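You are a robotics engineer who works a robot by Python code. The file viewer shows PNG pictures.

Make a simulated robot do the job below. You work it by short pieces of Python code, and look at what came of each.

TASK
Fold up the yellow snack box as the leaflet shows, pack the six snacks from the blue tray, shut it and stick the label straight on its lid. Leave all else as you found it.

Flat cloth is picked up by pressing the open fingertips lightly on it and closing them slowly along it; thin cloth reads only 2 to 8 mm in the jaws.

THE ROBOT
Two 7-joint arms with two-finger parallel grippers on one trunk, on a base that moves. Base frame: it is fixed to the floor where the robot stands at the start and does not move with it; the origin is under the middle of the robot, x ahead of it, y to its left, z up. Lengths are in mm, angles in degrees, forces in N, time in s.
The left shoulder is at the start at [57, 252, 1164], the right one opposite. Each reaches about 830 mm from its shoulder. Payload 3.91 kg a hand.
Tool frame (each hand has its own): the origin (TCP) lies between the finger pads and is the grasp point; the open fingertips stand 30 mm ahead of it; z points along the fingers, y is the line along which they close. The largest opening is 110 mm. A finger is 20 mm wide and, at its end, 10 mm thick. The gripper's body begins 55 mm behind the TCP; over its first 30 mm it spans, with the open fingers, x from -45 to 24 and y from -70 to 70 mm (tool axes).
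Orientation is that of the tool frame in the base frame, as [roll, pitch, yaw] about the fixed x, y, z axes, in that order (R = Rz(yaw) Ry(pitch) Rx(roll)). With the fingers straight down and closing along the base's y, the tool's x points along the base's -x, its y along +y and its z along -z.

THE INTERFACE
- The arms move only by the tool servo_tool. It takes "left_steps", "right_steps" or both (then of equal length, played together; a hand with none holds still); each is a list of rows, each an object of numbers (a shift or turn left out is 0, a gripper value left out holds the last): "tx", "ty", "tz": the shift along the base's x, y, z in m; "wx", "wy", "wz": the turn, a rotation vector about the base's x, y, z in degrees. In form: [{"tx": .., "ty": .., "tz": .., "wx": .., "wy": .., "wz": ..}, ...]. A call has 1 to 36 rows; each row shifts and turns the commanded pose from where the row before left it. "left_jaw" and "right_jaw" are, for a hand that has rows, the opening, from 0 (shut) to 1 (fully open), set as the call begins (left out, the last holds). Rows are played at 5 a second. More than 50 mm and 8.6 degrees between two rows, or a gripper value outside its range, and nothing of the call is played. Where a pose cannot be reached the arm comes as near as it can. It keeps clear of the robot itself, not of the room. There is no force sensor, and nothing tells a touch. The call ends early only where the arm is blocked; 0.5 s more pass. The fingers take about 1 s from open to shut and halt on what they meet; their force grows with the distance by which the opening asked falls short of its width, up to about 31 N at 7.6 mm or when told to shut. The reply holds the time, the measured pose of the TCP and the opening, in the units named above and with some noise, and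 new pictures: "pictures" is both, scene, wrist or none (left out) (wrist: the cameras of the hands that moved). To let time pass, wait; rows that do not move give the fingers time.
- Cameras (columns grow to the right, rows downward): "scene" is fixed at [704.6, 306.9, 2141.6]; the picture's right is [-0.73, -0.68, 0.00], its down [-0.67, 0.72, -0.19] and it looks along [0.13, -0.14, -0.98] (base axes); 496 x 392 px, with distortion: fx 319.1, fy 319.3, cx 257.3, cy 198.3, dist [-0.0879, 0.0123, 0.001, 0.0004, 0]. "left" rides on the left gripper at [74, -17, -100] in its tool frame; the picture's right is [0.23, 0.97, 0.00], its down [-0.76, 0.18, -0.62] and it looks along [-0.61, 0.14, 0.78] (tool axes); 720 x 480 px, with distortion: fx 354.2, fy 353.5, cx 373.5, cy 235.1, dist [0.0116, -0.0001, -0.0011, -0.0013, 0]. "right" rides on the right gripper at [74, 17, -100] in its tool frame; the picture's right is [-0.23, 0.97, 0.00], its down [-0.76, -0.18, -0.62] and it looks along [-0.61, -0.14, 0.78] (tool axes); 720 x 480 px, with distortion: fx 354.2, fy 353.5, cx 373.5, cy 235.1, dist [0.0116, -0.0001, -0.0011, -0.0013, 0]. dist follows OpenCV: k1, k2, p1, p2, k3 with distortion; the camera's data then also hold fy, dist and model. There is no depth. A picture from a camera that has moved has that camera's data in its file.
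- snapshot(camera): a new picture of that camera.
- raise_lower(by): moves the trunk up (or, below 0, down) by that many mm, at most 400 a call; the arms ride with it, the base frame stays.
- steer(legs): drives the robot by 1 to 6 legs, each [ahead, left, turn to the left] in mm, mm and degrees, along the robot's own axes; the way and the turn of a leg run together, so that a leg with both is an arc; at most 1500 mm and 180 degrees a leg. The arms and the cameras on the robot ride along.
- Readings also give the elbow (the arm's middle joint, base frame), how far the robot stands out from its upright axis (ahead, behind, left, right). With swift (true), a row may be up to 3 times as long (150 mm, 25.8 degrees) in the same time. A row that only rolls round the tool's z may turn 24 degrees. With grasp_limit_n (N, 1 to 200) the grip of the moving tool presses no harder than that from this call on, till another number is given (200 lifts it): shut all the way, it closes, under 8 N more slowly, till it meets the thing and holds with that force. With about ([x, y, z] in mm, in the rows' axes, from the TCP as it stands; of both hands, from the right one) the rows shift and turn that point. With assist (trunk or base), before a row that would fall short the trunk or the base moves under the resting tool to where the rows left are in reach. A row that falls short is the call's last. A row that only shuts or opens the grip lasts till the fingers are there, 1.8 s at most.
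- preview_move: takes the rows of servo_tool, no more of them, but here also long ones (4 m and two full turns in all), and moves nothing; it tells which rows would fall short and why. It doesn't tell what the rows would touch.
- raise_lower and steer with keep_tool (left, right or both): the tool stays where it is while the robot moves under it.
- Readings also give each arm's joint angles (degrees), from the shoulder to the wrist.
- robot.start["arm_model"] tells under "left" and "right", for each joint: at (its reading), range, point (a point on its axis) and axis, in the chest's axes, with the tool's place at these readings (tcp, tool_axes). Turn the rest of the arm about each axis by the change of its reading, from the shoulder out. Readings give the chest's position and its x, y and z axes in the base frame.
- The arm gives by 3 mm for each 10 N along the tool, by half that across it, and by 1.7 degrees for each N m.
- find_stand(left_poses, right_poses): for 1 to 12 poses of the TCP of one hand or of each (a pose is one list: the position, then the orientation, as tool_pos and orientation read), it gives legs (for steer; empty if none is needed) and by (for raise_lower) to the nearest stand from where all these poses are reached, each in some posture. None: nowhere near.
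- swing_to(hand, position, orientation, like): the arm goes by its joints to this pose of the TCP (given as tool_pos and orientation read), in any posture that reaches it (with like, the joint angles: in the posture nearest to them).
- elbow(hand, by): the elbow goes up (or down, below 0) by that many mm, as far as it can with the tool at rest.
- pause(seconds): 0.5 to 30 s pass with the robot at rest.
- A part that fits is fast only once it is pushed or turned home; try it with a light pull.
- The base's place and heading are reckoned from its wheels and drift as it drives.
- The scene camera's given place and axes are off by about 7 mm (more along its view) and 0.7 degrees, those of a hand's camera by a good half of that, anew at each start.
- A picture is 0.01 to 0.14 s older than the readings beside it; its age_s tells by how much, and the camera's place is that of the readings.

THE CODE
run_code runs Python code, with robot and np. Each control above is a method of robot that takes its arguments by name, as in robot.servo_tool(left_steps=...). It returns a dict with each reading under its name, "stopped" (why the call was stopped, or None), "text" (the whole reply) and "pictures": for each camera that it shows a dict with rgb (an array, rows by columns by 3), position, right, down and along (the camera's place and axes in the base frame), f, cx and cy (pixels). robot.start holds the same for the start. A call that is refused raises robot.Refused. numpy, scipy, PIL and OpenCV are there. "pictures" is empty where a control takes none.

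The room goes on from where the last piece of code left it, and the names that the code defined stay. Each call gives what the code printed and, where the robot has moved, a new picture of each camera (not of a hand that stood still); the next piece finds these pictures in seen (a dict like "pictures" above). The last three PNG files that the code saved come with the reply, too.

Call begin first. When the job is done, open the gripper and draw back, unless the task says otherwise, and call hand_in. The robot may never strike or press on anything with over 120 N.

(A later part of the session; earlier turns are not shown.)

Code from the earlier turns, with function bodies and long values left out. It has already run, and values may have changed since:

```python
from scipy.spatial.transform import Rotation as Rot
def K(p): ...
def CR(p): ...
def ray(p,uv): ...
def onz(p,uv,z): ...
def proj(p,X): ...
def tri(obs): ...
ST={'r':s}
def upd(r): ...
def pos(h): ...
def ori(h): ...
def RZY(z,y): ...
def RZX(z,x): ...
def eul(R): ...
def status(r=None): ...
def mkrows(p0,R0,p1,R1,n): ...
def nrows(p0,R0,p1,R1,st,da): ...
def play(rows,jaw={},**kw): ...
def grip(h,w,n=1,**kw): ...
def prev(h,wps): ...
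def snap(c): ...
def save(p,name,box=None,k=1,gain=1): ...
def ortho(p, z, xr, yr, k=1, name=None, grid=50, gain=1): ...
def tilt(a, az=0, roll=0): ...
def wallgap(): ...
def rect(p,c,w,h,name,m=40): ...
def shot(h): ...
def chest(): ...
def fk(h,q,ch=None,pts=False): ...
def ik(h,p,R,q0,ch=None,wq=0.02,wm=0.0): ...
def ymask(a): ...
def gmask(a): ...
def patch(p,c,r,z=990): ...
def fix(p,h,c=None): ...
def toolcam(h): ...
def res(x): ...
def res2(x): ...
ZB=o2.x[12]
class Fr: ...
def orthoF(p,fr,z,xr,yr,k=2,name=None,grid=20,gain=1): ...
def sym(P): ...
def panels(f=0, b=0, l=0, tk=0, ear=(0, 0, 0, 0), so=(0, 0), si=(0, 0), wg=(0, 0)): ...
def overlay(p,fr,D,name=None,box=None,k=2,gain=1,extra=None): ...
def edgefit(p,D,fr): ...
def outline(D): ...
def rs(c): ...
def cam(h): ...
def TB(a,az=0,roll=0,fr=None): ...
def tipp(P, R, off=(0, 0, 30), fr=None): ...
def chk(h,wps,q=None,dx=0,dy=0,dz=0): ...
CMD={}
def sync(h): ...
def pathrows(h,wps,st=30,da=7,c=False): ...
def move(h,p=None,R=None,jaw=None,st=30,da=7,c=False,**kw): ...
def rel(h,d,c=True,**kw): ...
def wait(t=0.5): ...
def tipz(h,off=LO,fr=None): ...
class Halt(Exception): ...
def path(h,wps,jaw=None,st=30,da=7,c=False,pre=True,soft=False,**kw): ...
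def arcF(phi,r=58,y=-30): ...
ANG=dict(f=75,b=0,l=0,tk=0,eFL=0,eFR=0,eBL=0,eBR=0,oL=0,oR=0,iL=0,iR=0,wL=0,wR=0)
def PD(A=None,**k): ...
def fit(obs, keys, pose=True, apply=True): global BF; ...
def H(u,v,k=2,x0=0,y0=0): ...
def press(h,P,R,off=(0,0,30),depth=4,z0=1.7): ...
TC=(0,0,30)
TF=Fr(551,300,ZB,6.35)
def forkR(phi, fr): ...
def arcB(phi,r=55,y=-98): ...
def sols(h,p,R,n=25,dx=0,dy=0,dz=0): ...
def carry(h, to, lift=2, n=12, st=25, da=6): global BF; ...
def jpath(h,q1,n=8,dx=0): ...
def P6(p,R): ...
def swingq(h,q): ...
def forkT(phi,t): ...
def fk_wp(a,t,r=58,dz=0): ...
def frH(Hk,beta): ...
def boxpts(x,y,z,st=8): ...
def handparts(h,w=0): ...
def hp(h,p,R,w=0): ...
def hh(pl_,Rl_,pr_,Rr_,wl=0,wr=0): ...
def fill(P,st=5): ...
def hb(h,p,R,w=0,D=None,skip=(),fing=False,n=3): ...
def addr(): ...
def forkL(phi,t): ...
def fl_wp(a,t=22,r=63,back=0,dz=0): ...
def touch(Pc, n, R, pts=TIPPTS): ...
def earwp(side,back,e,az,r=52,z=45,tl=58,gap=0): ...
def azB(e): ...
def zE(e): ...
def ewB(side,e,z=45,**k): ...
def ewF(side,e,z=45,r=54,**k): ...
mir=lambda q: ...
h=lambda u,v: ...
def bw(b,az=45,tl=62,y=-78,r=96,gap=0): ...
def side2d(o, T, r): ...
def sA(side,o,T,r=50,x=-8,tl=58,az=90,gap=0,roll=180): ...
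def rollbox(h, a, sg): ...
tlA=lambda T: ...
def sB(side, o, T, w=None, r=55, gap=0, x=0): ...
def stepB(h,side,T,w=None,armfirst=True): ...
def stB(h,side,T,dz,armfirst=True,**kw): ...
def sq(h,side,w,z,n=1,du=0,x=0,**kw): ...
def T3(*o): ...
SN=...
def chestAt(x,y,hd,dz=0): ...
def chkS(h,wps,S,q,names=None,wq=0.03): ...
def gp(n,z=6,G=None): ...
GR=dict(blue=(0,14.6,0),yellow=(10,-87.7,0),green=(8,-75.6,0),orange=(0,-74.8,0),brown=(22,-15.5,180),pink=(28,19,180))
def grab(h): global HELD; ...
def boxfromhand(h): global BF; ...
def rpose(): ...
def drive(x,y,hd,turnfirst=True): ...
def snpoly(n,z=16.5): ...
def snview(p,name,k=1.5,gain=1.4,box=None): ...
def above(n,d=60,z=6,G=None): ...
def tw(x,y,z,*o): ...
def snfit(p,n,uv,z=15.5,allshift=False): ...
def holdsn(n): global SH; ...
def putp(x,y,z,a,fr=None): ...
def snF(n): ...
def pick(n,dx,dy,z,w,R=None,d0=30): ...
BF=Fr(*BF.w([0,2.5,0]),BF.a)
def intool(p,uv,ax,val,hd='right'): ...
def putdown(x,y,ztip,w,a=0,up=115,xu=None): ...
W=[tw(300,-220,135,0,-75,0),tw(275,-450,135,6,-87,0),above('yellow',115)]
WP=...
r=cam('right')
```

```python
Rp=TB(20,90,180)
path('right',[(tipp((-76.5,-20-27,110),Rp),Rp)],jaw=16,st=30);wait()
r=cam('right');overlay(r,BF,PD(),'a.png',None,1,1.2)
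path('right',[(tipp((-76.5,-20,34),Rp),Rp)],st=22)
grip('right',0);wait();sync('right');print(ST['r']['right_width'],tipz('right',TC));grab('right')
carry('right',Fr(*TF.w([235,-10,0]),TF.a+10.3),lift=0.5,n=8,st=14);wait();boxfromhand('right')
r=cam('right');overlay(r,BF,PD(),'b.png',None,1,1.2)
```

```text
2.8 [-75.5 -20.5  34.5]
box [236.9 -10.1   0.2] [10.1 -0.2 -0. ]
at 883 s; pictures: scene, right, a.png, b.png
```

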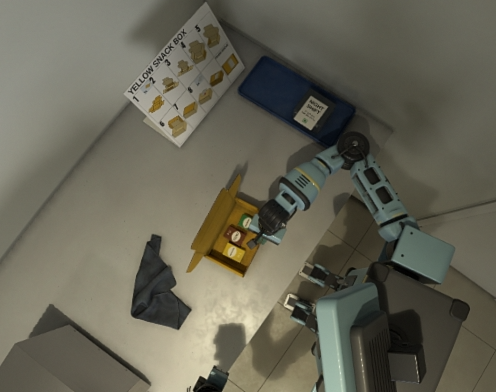

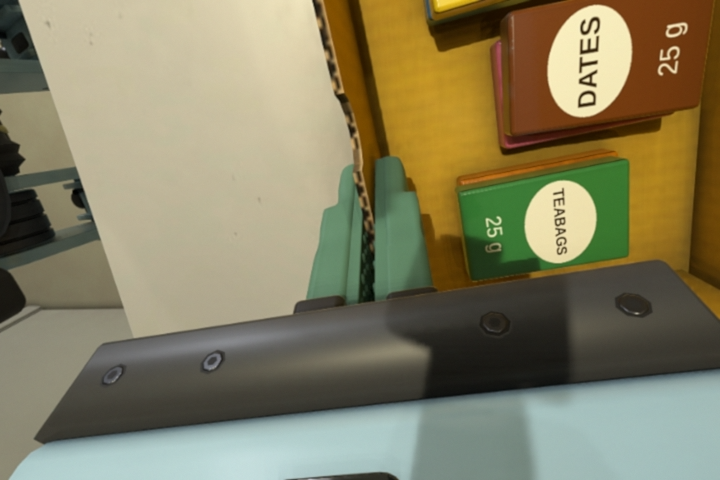

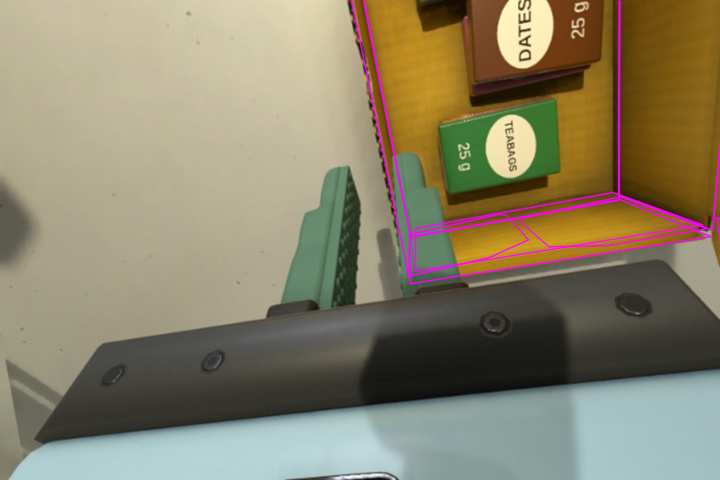

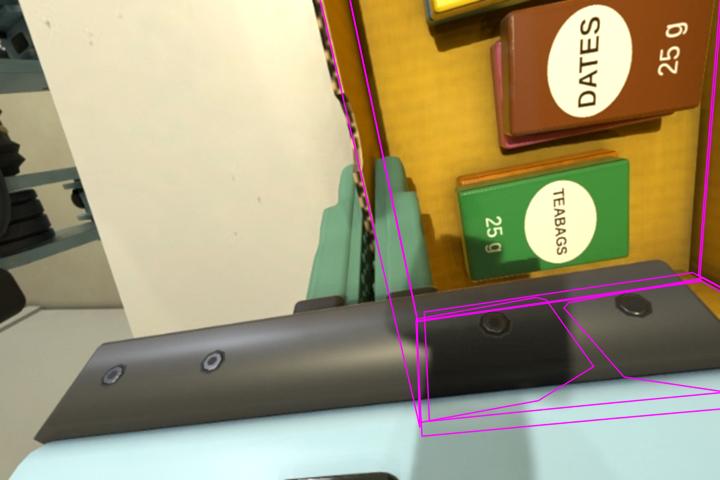

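```python
drive(-335,0,0);boxfromhand('right')
rp=rpose();carry('right',Fr(*TF.w([105,rp[1],0]),TF.a+rp[2]),lift=0.3,n=6,st=14);wait();boxfromhand('right')
grip('right',16);wait();sync('right');z0=tipz('right',TC);Rp=TB(20,90,180)
path('right',[(tipp((z0[0],z0[1]-24,110),Rp),Rp)],st=25);wait()
r=cam('right');overlay(r,BF,PD(),'a.png',None,1.5,1.2);status()
```

```text
stopped None robot [-335.5    0.7    0.4] gap 229
box [133.3 -81.6   1.1] [-0.  -0.3 -0. ]
box [105.3  -0.2   0.8] [ 0.2 -0.3 -0.1]
left [509.5, 612.9, 1190.3] [-179.6, 0.3, -173.2] w 0.1 q [106.2, 68.9, -74.7, 124.9, 105.7, -106.4, 59.0] el [306.8, 826.4, 1284.6]
right [586.1, 247.8, 1131.6] [179.9, -19.8, 96.5] w 15.4 q [98.1, 35.0, -79.8, 117.8, -83.3, 79.2, -6.8] el [561.5, -122.0, 1258.9]
stopped None base [217.2, 263.5, 6.7] chest [207.5, 261.8, 1257.5] t 891.8
at 892 s; pictures: scene, right, left, a.png
```

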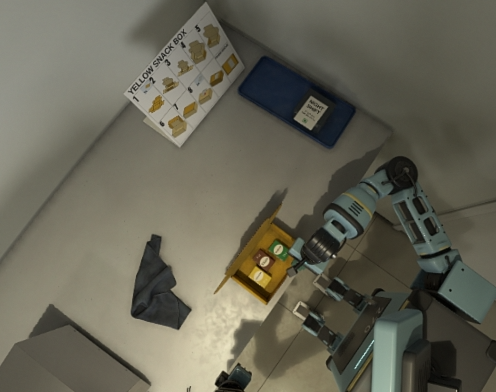

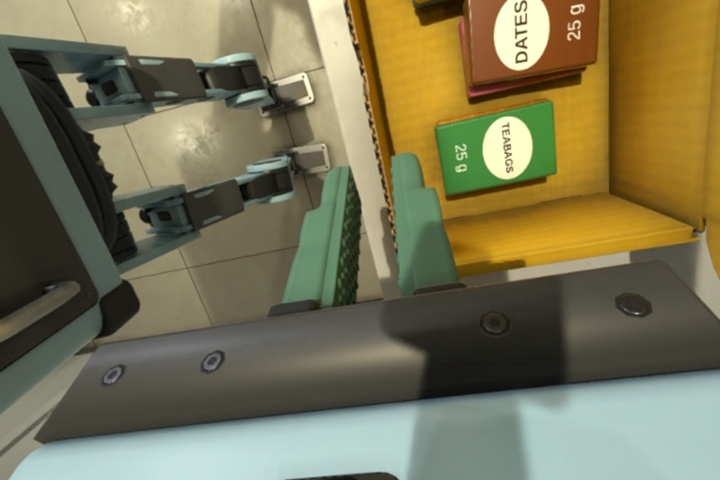

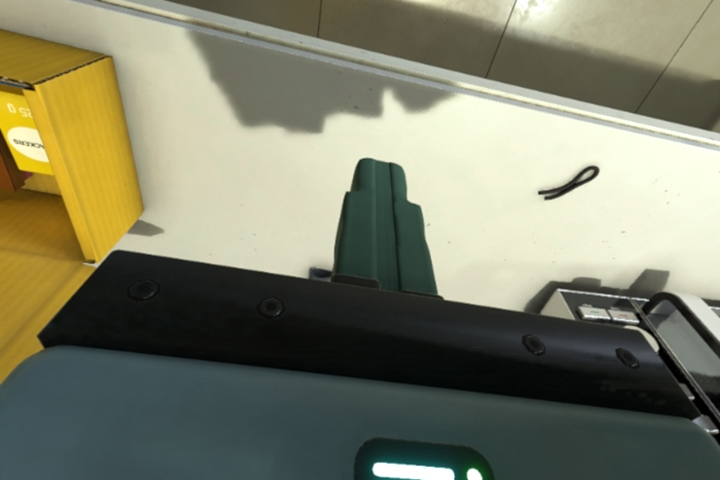

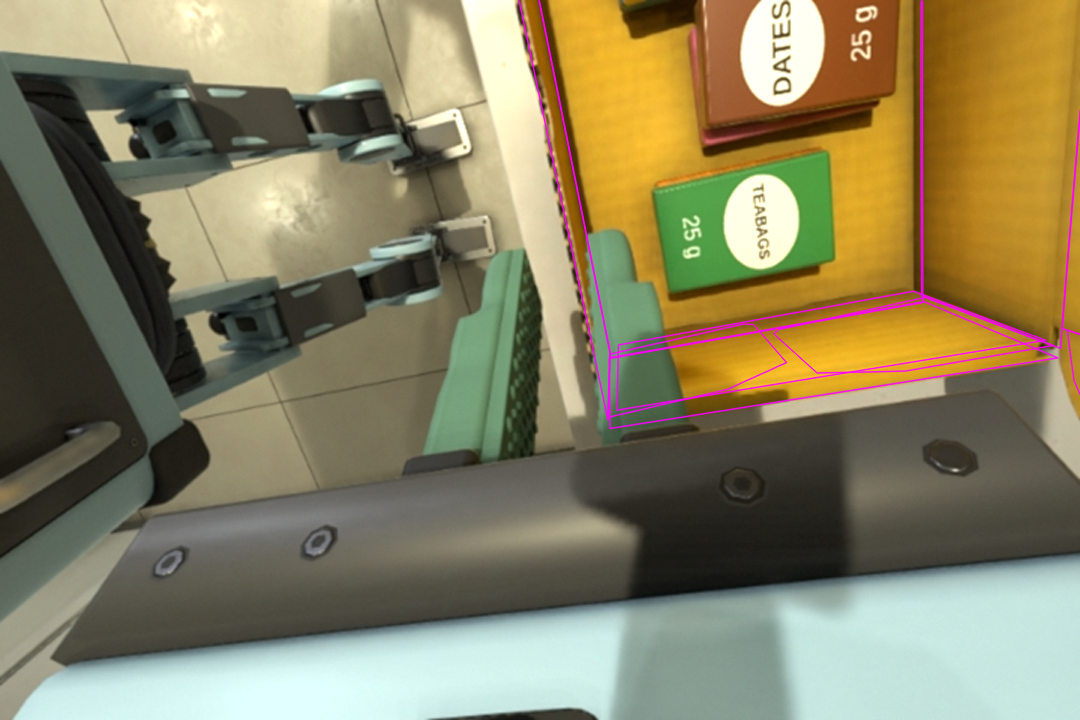

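```python
BF=Fr(*BF.w([-1.5,0,0]),BF.a)
def lidF(b=None,l=None,tk=None):
    b=ANG['b'] if b is None else b;l=ANG['l'] if l is None else l;tk=ANG['tk'] if tk is None else tk
    e=lambda a:np.array([np.cos(np.radians(a)),0,np.sin(np.radians(a))])
    P1=np.array([74,0,-1.])+78*e(b);P2=P1+143.5*e(b+l);return P1,P2,e(b+l),e(b+l+tk)
def tuckp(side,s=38,y=55,tl=65,back=0,b=None,l=None,tk=None):
    # pinch pose on the tuck flap from the given side
    b=ANG['b'] if b is None else b;l=ANG['l'] if l is None else l;tk=ANG['tk'] if tk is None else tk
    sg=1 if side=='L' else -1;P1,P2,el,et=lidF(b,l,tk)
    R=BF.R*Rot.from_euler('y',-(b+l+tk-90),degrees=True)*tilt(tl,-sg*90,180)
    return (tipp(P2+s*et+[0,sg*y,0],R)-R.apply([0,0,back]),R)
W=[(tipp((-70,-200,170),TB(40,90,180)),TB(40,90,180)),(tipp((0,-235,280),TB(60,90,180)),TB(60,90,180)),tuckp('R',back=130)]
chk('right',W+[tuckp('R')])
for p,R in W+[tuckp('R')]: print(hb('right',p,R,30,fing=True,n=2))
def wingp(side,e,r=54,s=88,tl=60,gap=0,az=None):
    sg=1 if side=='L' else -1;P1,P2,el,et=lidF();a=np.radians(e);nb=np.array([el[2],0,-el[0]]);ey=np.array([0,sg,0.])
    dr=-nb*np.sin(a)+ey*np.cos(a);n=nb*np.cos(a)+ey*np.sin(a);az=np.interp(e,[0,60,135],[95,90,80]) if az is None else az
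    R=TB(tl,-sg*az,180);return (touch(P1+s*el+ey*103.5+r*dr+n*(1.5+gap),n,R),R)
WL=[(tipp((-40,290,190),R),R) for R in (TB(15,-90,240),TB(35,-90,210),TB(58,-90,180))]+[wingp('L',0,r=130,gap=10)]
chk('left',WL+[wingp('L',e) for e in (0,60,100,138)])
for e in (0,60,100,138): print(e,hb('left',*wingp('L',e),0,PD(wL=e),n=2),hh(*wingp('L',e),*tuckp('R'),0,3))
path('right',W,jaw=30,st=35);path('left',WL,jaw=0,st=35,da=8);wait()
r=cam('right');overlay(r,BF,PD(),'a.png',None,1.5,1.1);l=cam('left');overlay(l,BF,PD(),'b.png',None,1.5,1.1);print(wallgap())
```

```text
r [ 94.  69. -71. 119. -58.  73. -41.] err 0.0 0.0 elbow [ 435. -268. 1254.] wrist [ 623.  -36. 1331.]
r [ 98.  65. -68.  94. -38.  78. -55.] err 0.0 0.0 elbow [ 455. -254. 1266.] wrist [ 702. -111. 1382.]
r [103.  47. -72.  74. -37.  78. -57.] err 0.0 0.0 elbow [ 525. -181. 1285.] wrist [ 780.  -49. 1399.]
r [ 97.  38. -72.  83. -45.  62. -51.] err 0.0 0.0 elbow [ 553. -138. 1256.] wrist [ 765.   68. 1344.]
[(119, 'body', 'wR'), (122, 'fing', 'wR')]
[(119, 'fing', 'wR'), (143, 'fing', 't')]
[(84, 'fing', 't'), (111, 'fing', 'wR')]
[(15, 'fing', 't'), (33, 'fing', 'l')]
l [115.  64. -86. 108. 113. -95.  78.] err 0.1 0.0 elbow [ 330.  817. 1306.] wrist [ 575.  651. 1395.]
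l [102.  72. -76. 105. 124. -85.  98.] err 0.0 0.0 elbow [ 295.  834. 1271.] wrist [ 567.  720. 1363.]
l [ 76.  76. -55. 102. 140. -78. 114.] err 0.0 0.0 elbow [ 266.  841. 1230.] wrist [ 560.  780. 1299.]
l [ 81.  44. -55.  65. 127. -90. 108.] err 0.1 0.0 elbow [ 421.  757. 1197.] wrist [ 722.  745. 1267.]
l [ 78.  40. -52.  75. 123. -82. 117.] err 0.0 0.0 elbow [ 433.  740. 1180.] wrist [ 721.  668. 1267.]
l [ 73.  49. -51.  96. 121. -70. 129.] err 0.0 0.0 elbow [ 391.  774. 1171.] wrist [ 653.  642. 1268.]
l [ 76.  51. -58. 105. 116. -58. 139.] err 0.0 0.0 elbow [ 390.  778. 1182.] wrist [ 627.  600. 1269.]
l [ 84.  49. -68. 106. 113. -49. 147.] err 0.1 0.0 elbow [ 405.  772. 1205.] wrist [ 627.  567. 1268.]
0 [(61, 'body', 'wL'), (102, 'cam', 'wL')] (224, 'fing', 'fing')
60 [(73, 'body', 'wL'), (97, 'body', 'l')] (208, 'fing', 'fing')
100 [(65, 'body', 'l'), (66, 'body', 'wL')] (177, 'fing', 'fing')
138 [(37, 'body', 'l'), (39, 'body', 'wL')] (149, 'fing', 'fing')
222
at 901 s; pictures: scene, right, left, a.png, b.png
```

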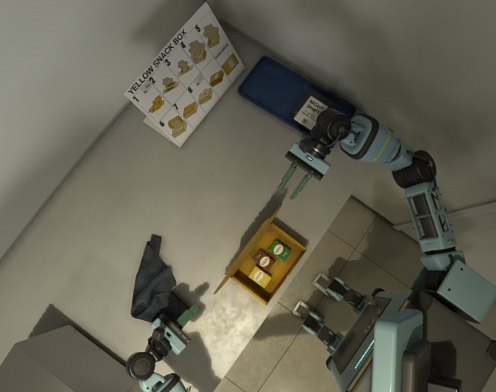

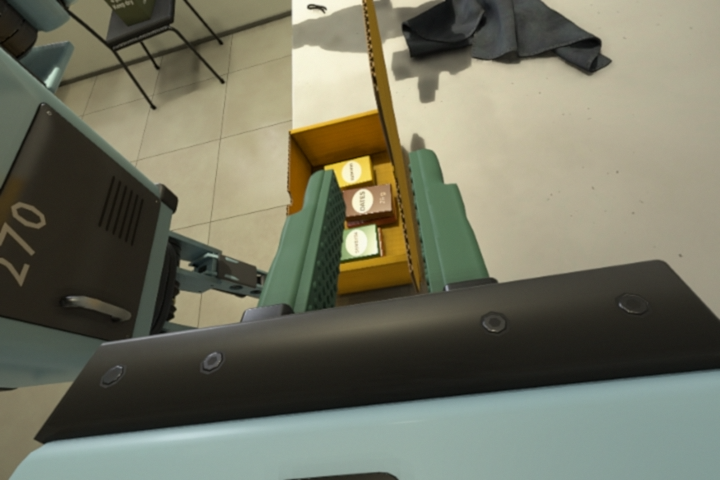

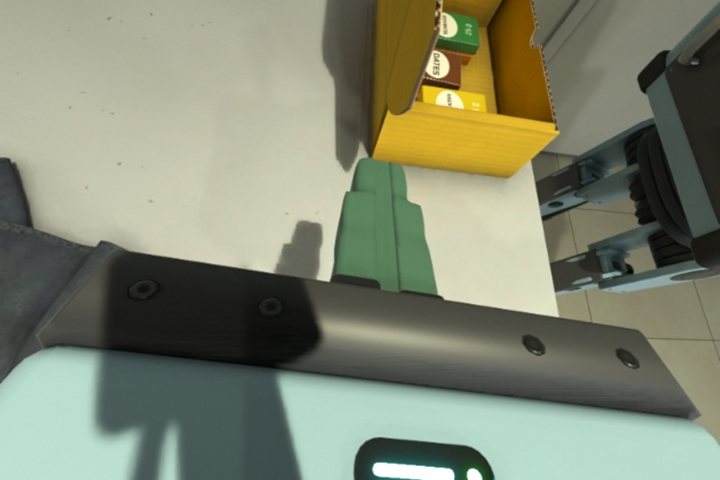

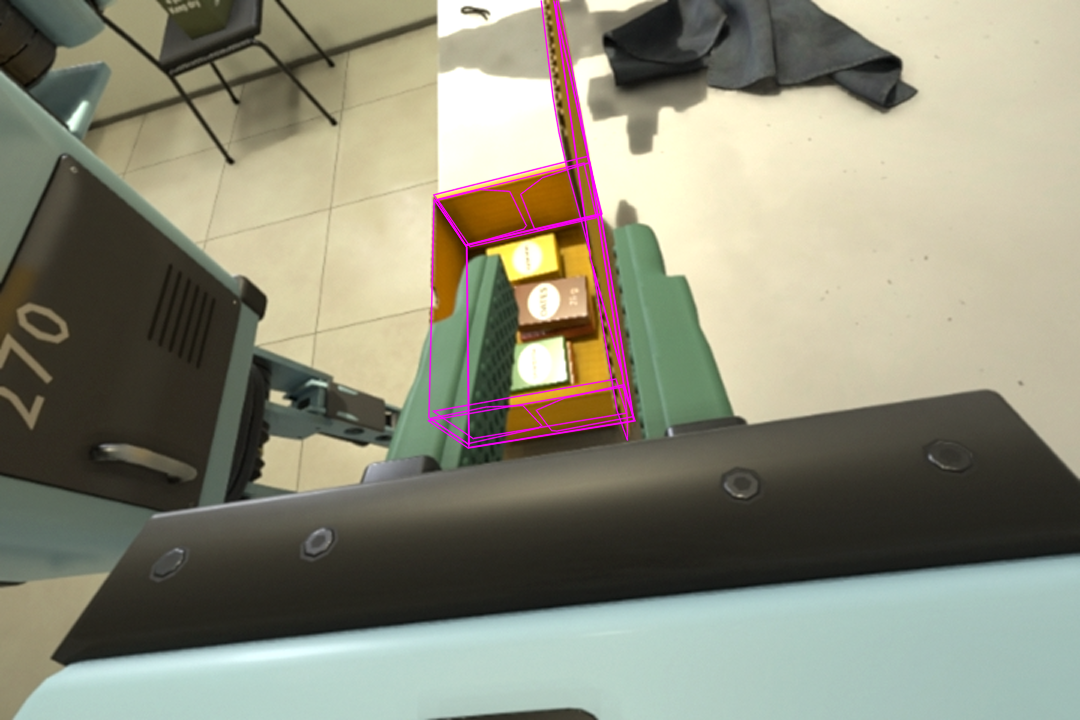

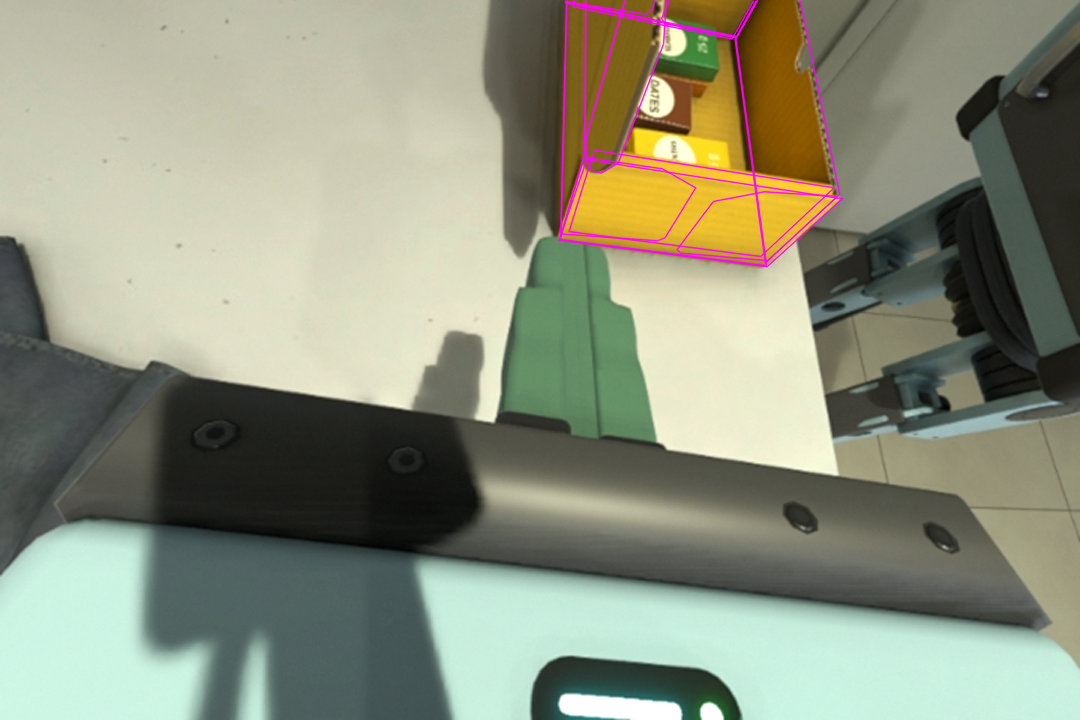

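```python
path('right',[tuckp('R',back=40),tuckp('R')],st=22);wait();sync('right');move('right',*tuckp('R'),c=True)
grip('right',0);wait();print(ST['r']['right_width'],tipz('right',TC));sync('right');rel('right',[0,0,-1.5]);wait()
path('left',[wingp('L',0,gap=10)],st=25)
path('left',[wingp('L',e) for e in range(0,73,6)],c=True,st=10);wait()
r=cam('right');overlay(r,BF,PD(wL=72),'a.png',None,1.5,1.1);l=cam('left');overlay(l,BF,PD(wL=72),'b.png',None,1.5,1.1)
```

```text
2.2 [ 82.  -54.1 259.6]
at 912 s; pictures: scene, right, left, a.png, b.png
```

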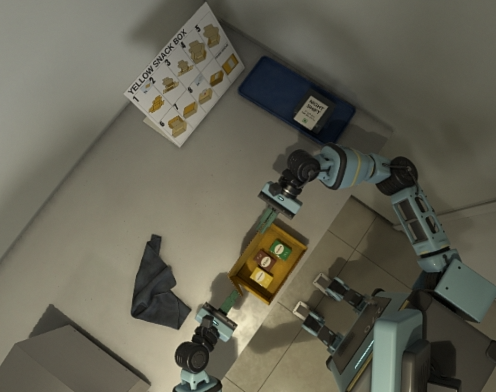

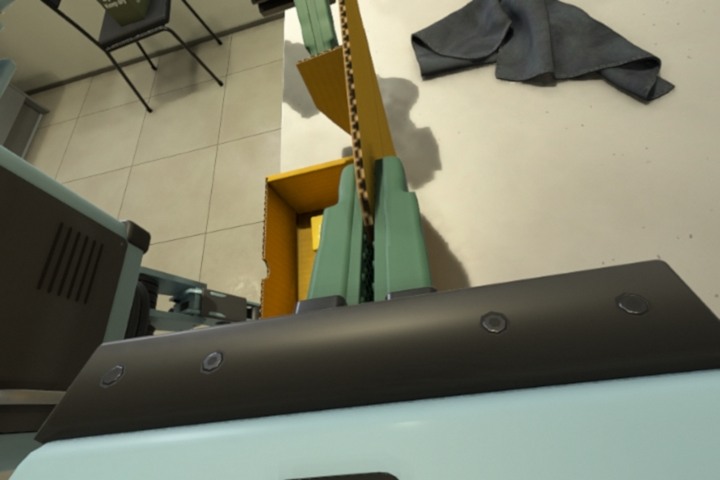

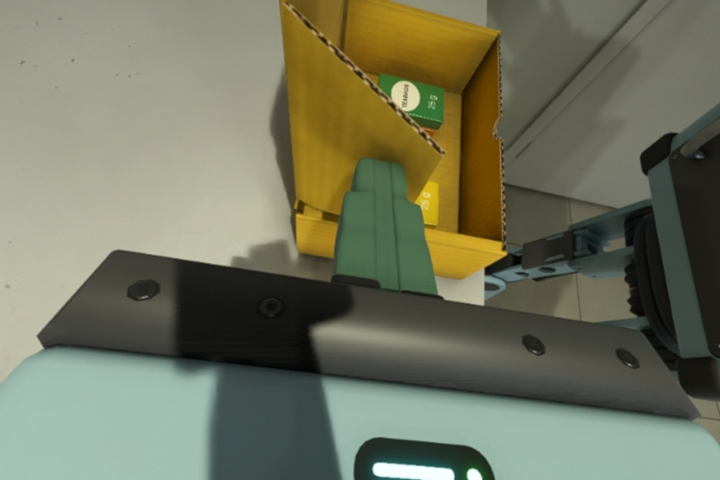

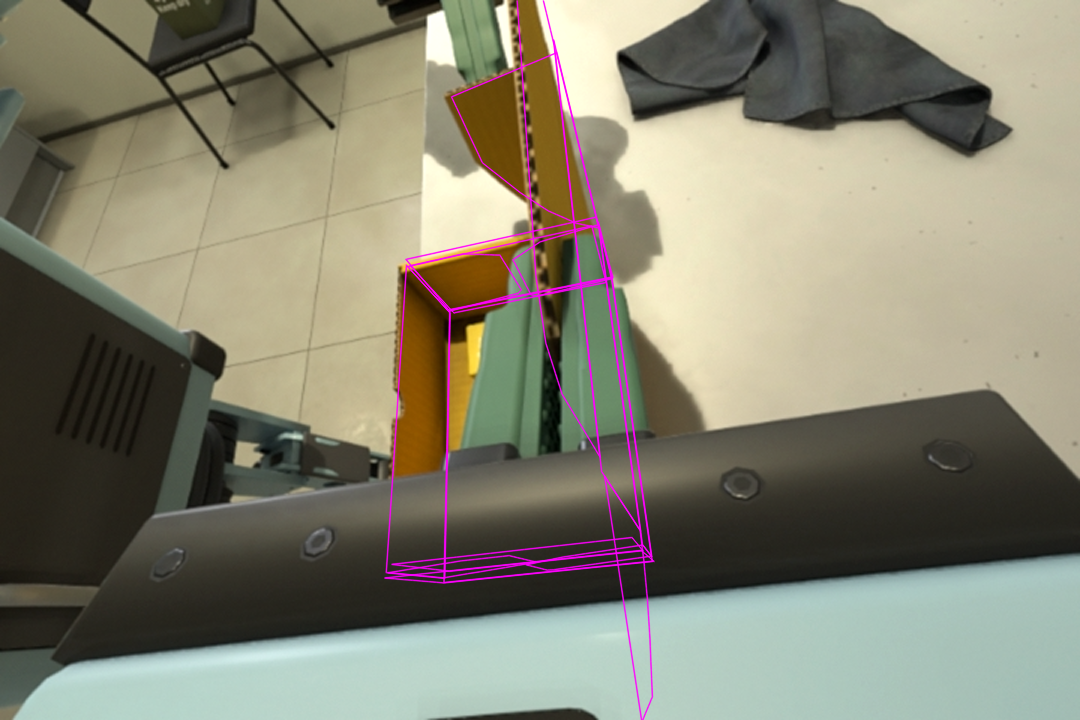

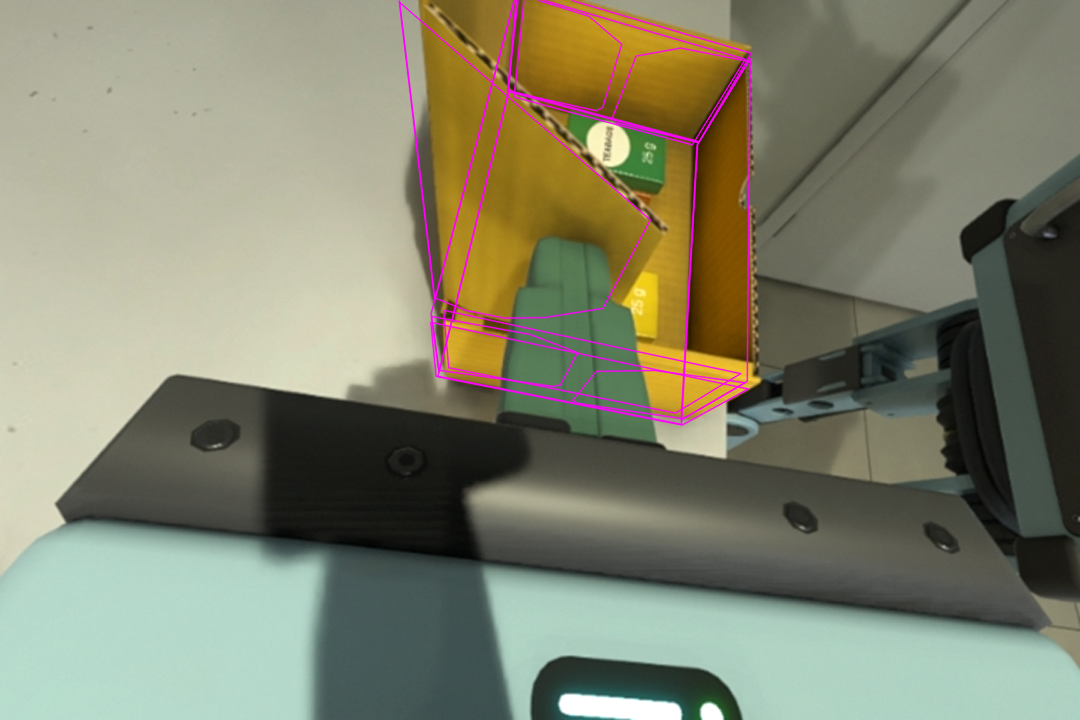

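```python
path('left',[wingp('L',e) for e in list(range(78,133,6))+[135]],c=True,st=10);wait()
l=cam('left');overlay(l,BF,PD(wL=135),'a.png',None,1.5,1.1)
path('left',[wingp('L',e) for e in range(126,59,-8)],c=True,st=15);wait(1)
r=cam('right');overlay(r,BF,PD(wL=92),'b.png',None,1.5,1.1);l=cam('left');overlay(l,BF,PD(wL=92),'c.png',None,1.5,1.1)
```

```text
at 920 s; pictures: scene, left, a.png, b.png, c.png
```

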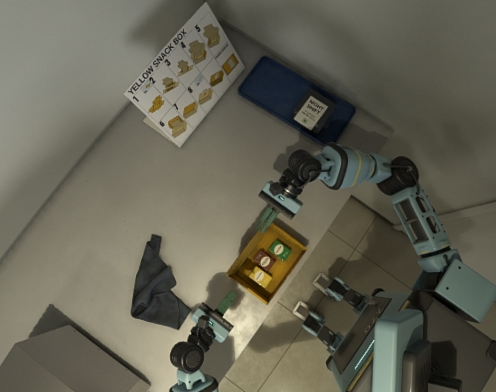

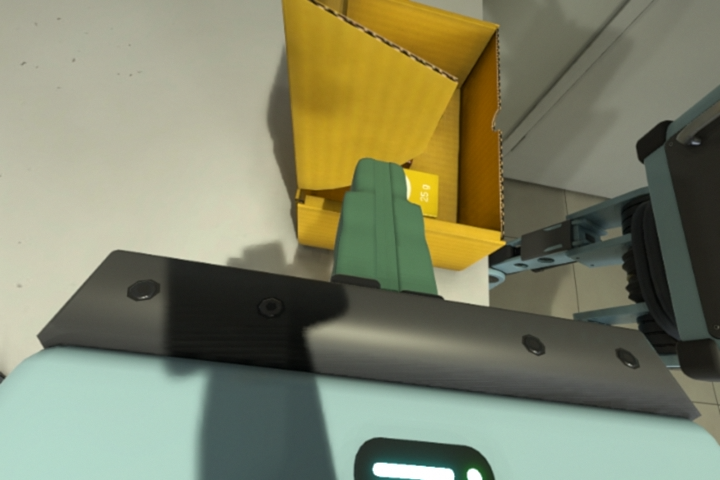

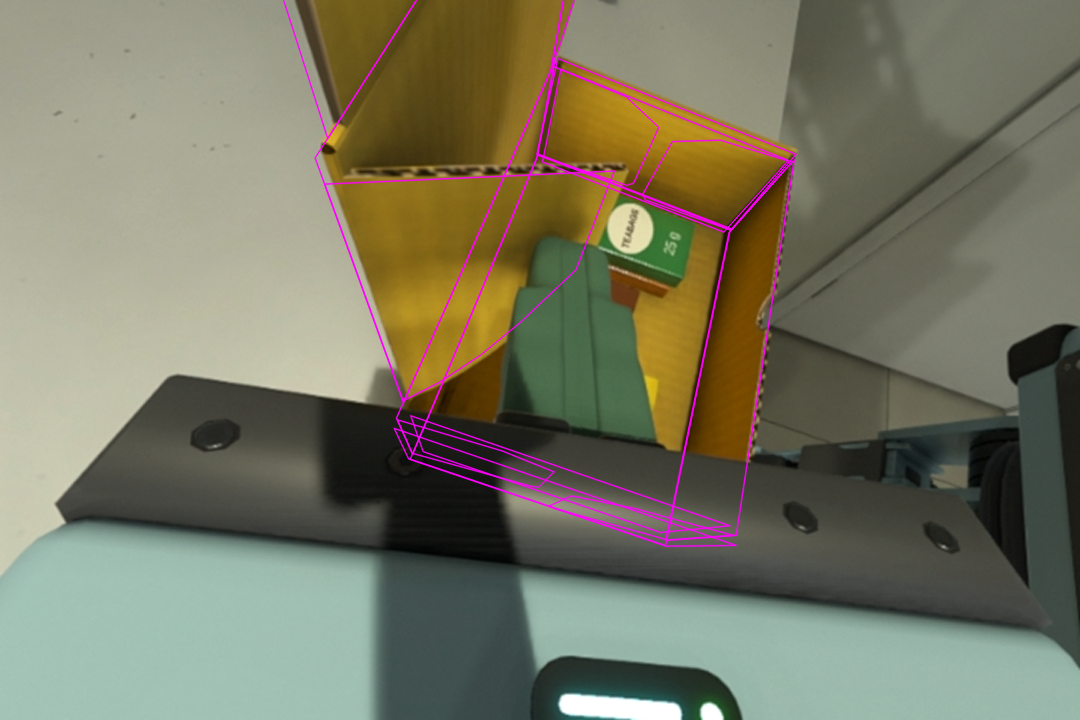

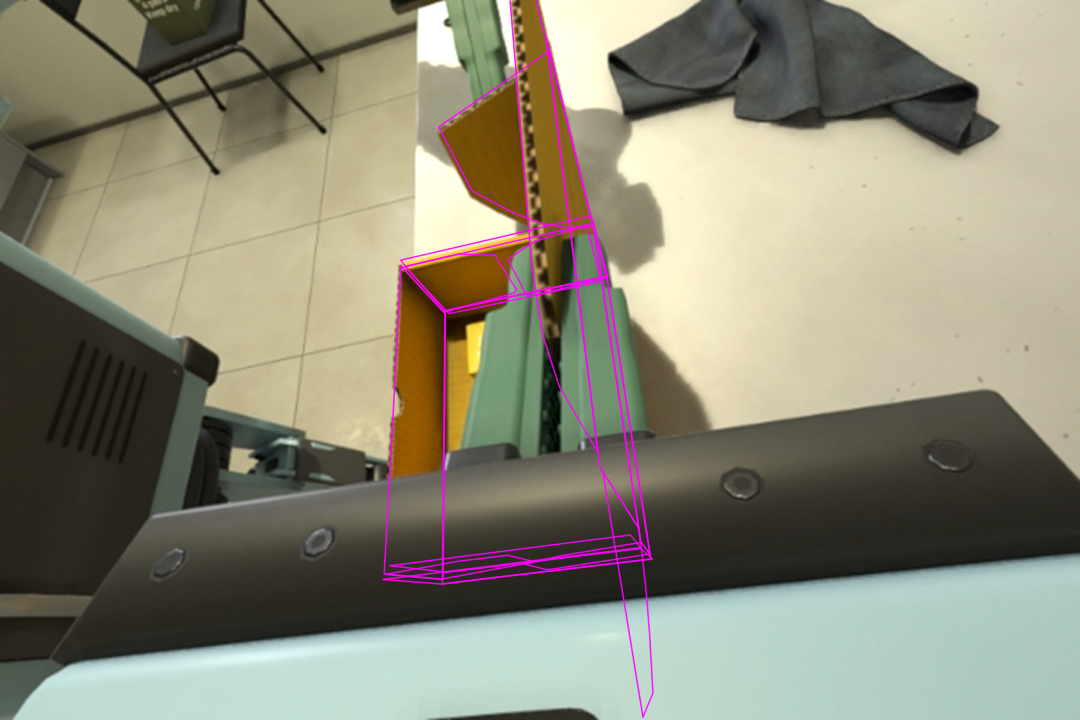

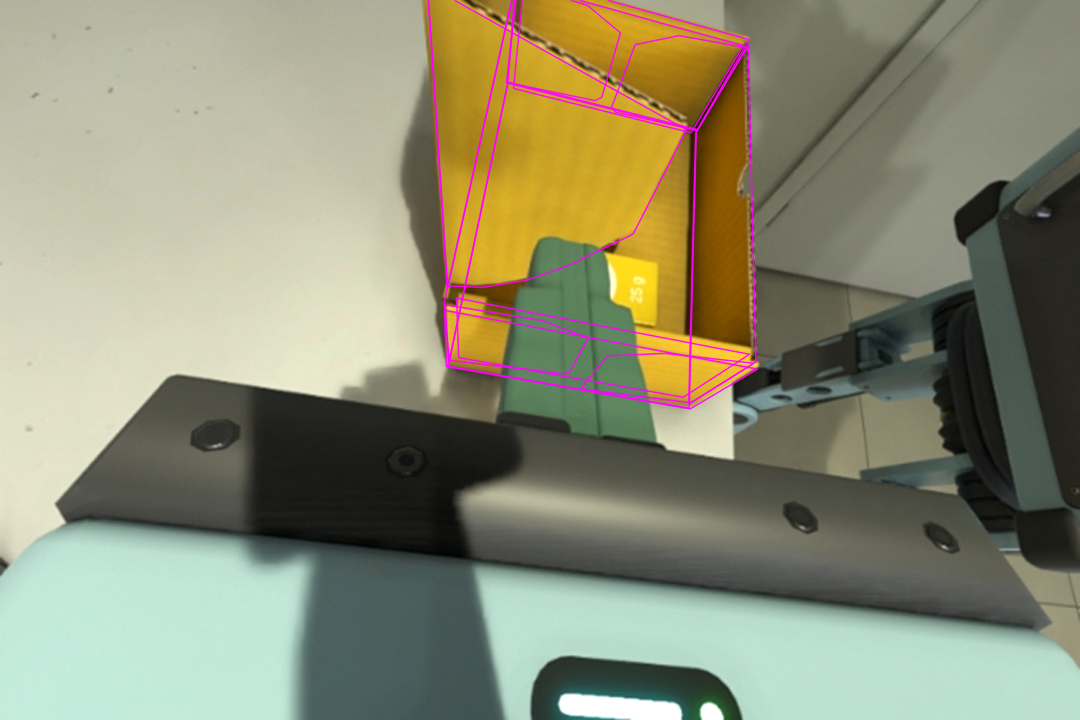

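```python
ANG.update(wL=92)
W=[(CMD['left'][0]+BF.R.apply([0,60,40]),None),tuckp('L',back=130),tuckp('L',back=40),tuckp('L')]
chk('left',W[1:])
path('left',W[:2],jaw=30,st=30);path('left',W[2:],st=22);wait();sync('left');move('left',*tuckp('L'),c=True)
grip('right',30);wait();sync('right');path('right',[tuckp('R',back=140)],st=25)
grip('left',0);wait();print(ST['r']['left_width'],tipz('left',TC));sync('left');rel('left',[0,0,-1.5])
path('right',[wingp('R',0,r=130,gap=10)],jaw=0,st=30);print(wallgap())
path('right',[wingp('R',0,gap=10)],st=25)
path('right',[wingp('R',e) for e in range(0,73,6)],c=True,st=10);wait()
r=cam('right');overlay(r,BF,PD(wR=72),'a.png',None,1.5,1.1)
```

```text
l [ 93.  43. -54.  74. 132. -83. 129.] err 0.0 0.0 elbow [ 431.  752. 1253.] wrist [ 696.  691. 1399.]
l [ 87.  37. -52.  81. 124. -74. 134.] err 0.0 0.0 elbow [ 454.  724. 1221.] wrist [ 704.  609. 1361.]
l [ 85.  33. -53.  82. 120. -71. 136.] err 0.0 0.0 elbow [ 465.  708. 1210.] wrist [ 708.  573. 1344.]
2.0 [ 80.2  54.7 258.8]
219
at 936 s; pictures: scene, right, left, a.png
```

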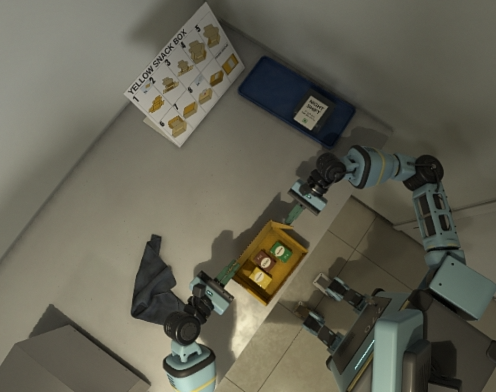

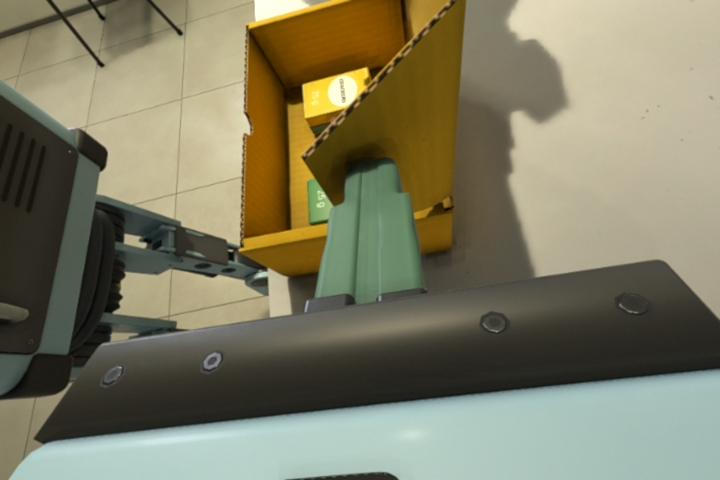

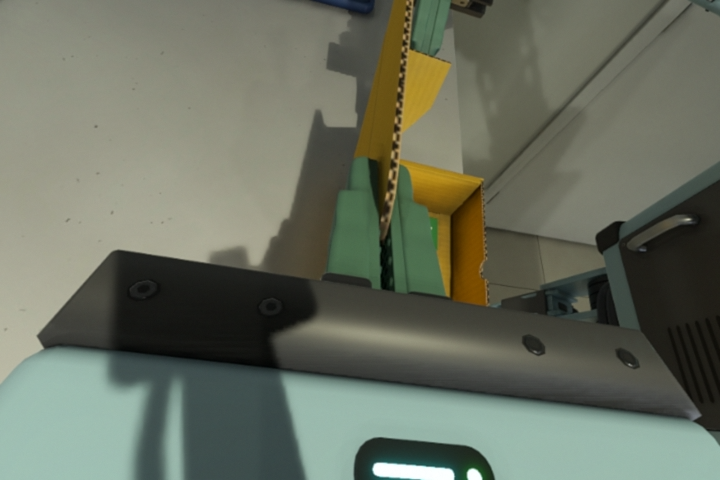

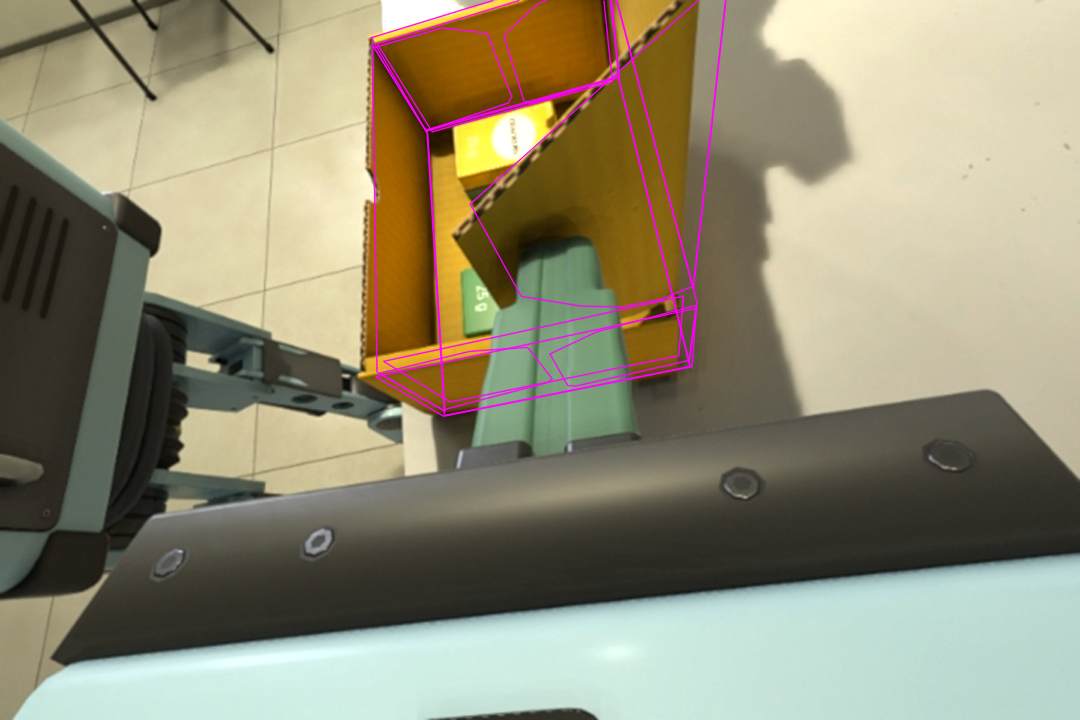

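```python
ANG.update(wR=66)
fit([(r,'oR',1,h(361,377)),(r,'oR',2,h(679,309)),(r,'f',2,h(371,40)),(r,'oR',3,h(675,373)),(r,'wR',5,h(456,236)),(r,'wR',0,h(668,300))],['wR','l'])
path('right',[wingp('R',e) for e in list(range(72,133,6))+[135]],c=True,st=10);wait()
r=cam('right');overlay(r,BF,PD(wR=135),'a.png',None,1.5,1.1)
path('right',[wingp('R',e) for e in range(126,59,-8)],c=True,st=15);wait(1)
r=cam('right');overlay(r,BF,PD(wR=92),'b.png',None,1.5,1.1);l=cam('left');overlay(l,BF,PD(wR=92),'c.png',None,1.5,1.1)
```

```text
shift [-4.8 -0.2 -2.1] {'wR': 64.0, 'l': -1.1} res [-1.  -1.  -0.7  2.4 -0.1  0.6  0.6  0.1 -0.   0.   2.  -1.6]
at 944 s; pictures: scene, right, a.png, b.png, c.png
```

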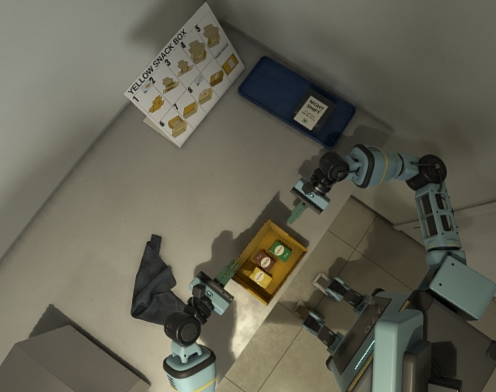

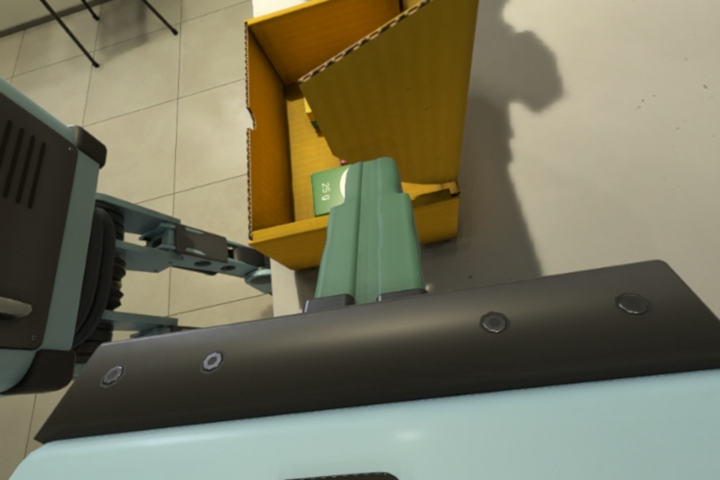

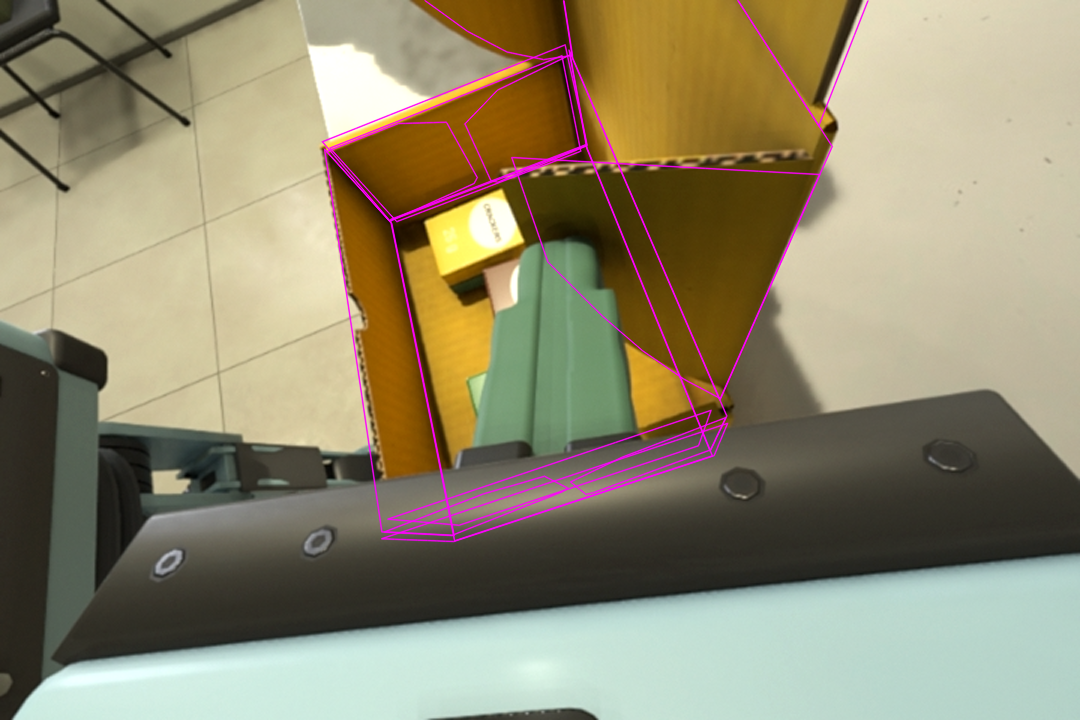

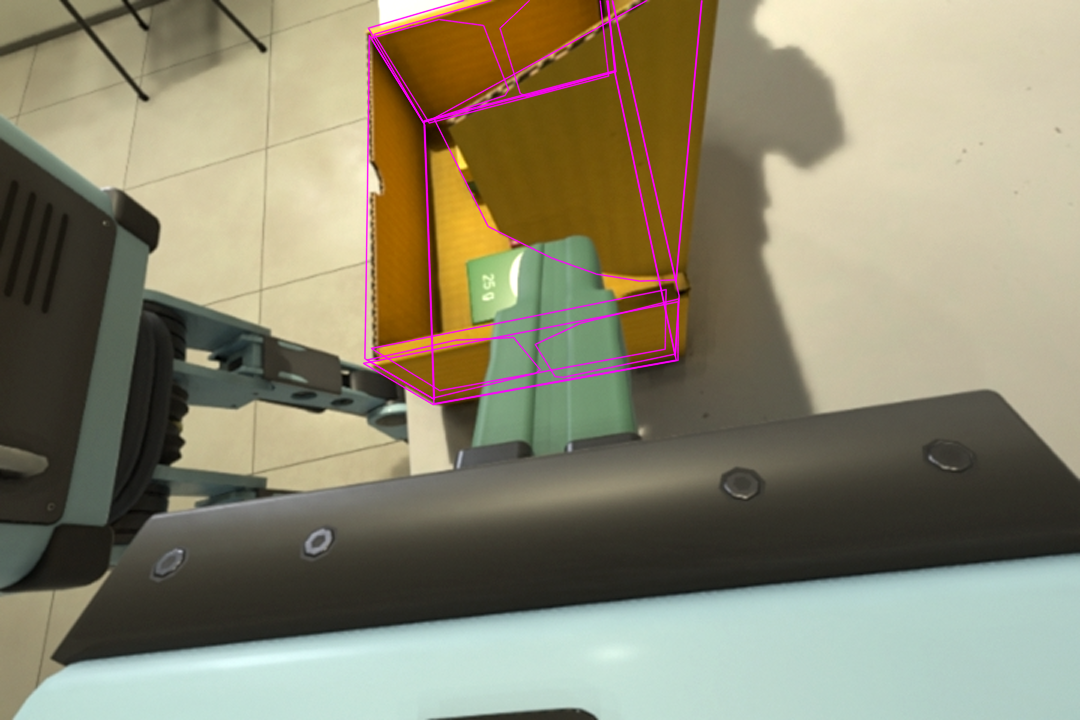

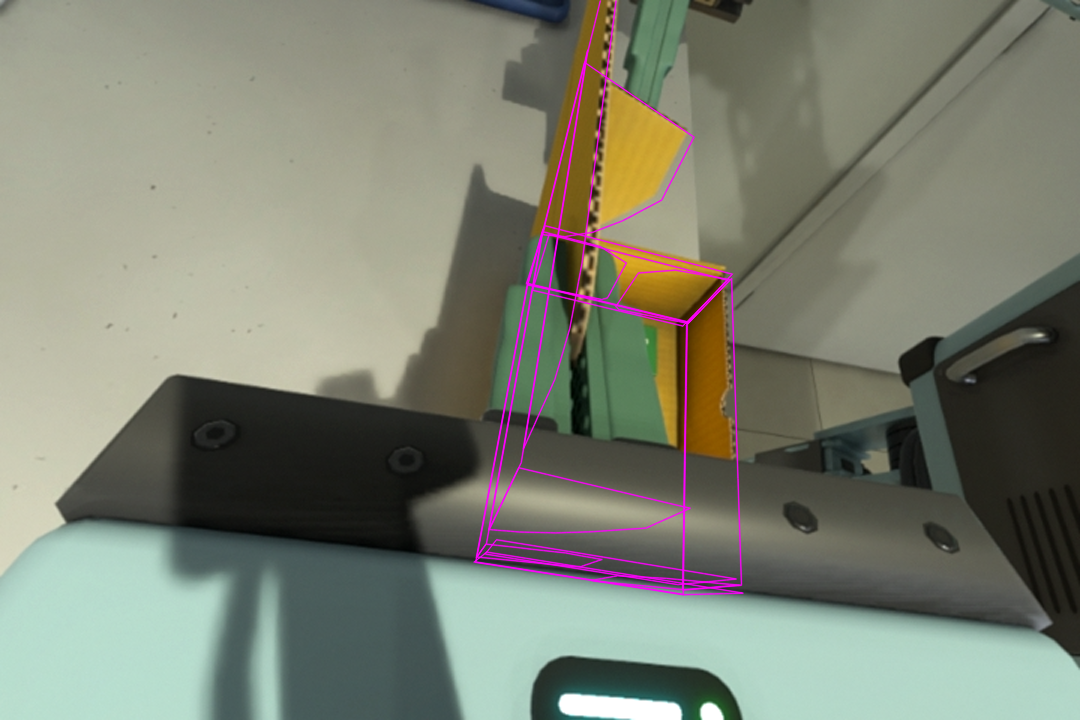

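```python
ANG.update(wR=90)
fit([(r,'oR',1,h(373,364)),(r,'oR',2,h(687,297)),(r,'f',2,h(369,35)),(r,'wR',5,h(449,124)),(r,'wR',0,h(680,276)),(r,'oR',3,h(685,355)),(l,'oR',1,h(726,268)),(l,'wR',5,h(689,133)),(l,'wR',4,h(655,198))],['wR','l','b','oR'])
overlay(r,BF,PD(),'a.png',(220,0,500,290),3,1.3);overlay(l,BF,PD(),'b.png',(340,0,520,310),3,1.3);print(tipz('left',TC),TF.l(BF.o),BF.a)
```

```text
shift [2.5 0.7 1.1] {'wR': 89.6, 'l': -1.6, 'b': 89.3, 'oR': 89.3} res [-0.2  0.3  0.4  0.1  0.2  0.4 -0.9 -0.4  0.9 -0.6  0.1  0.1  0.1  0.9 -0.2 -0.   0.6 -0.7]
[ 80.6  57.  257.4] [101.5   0.5   0. ] 5.572994954901199
at 944 s; pictures: a.png, b.png
```

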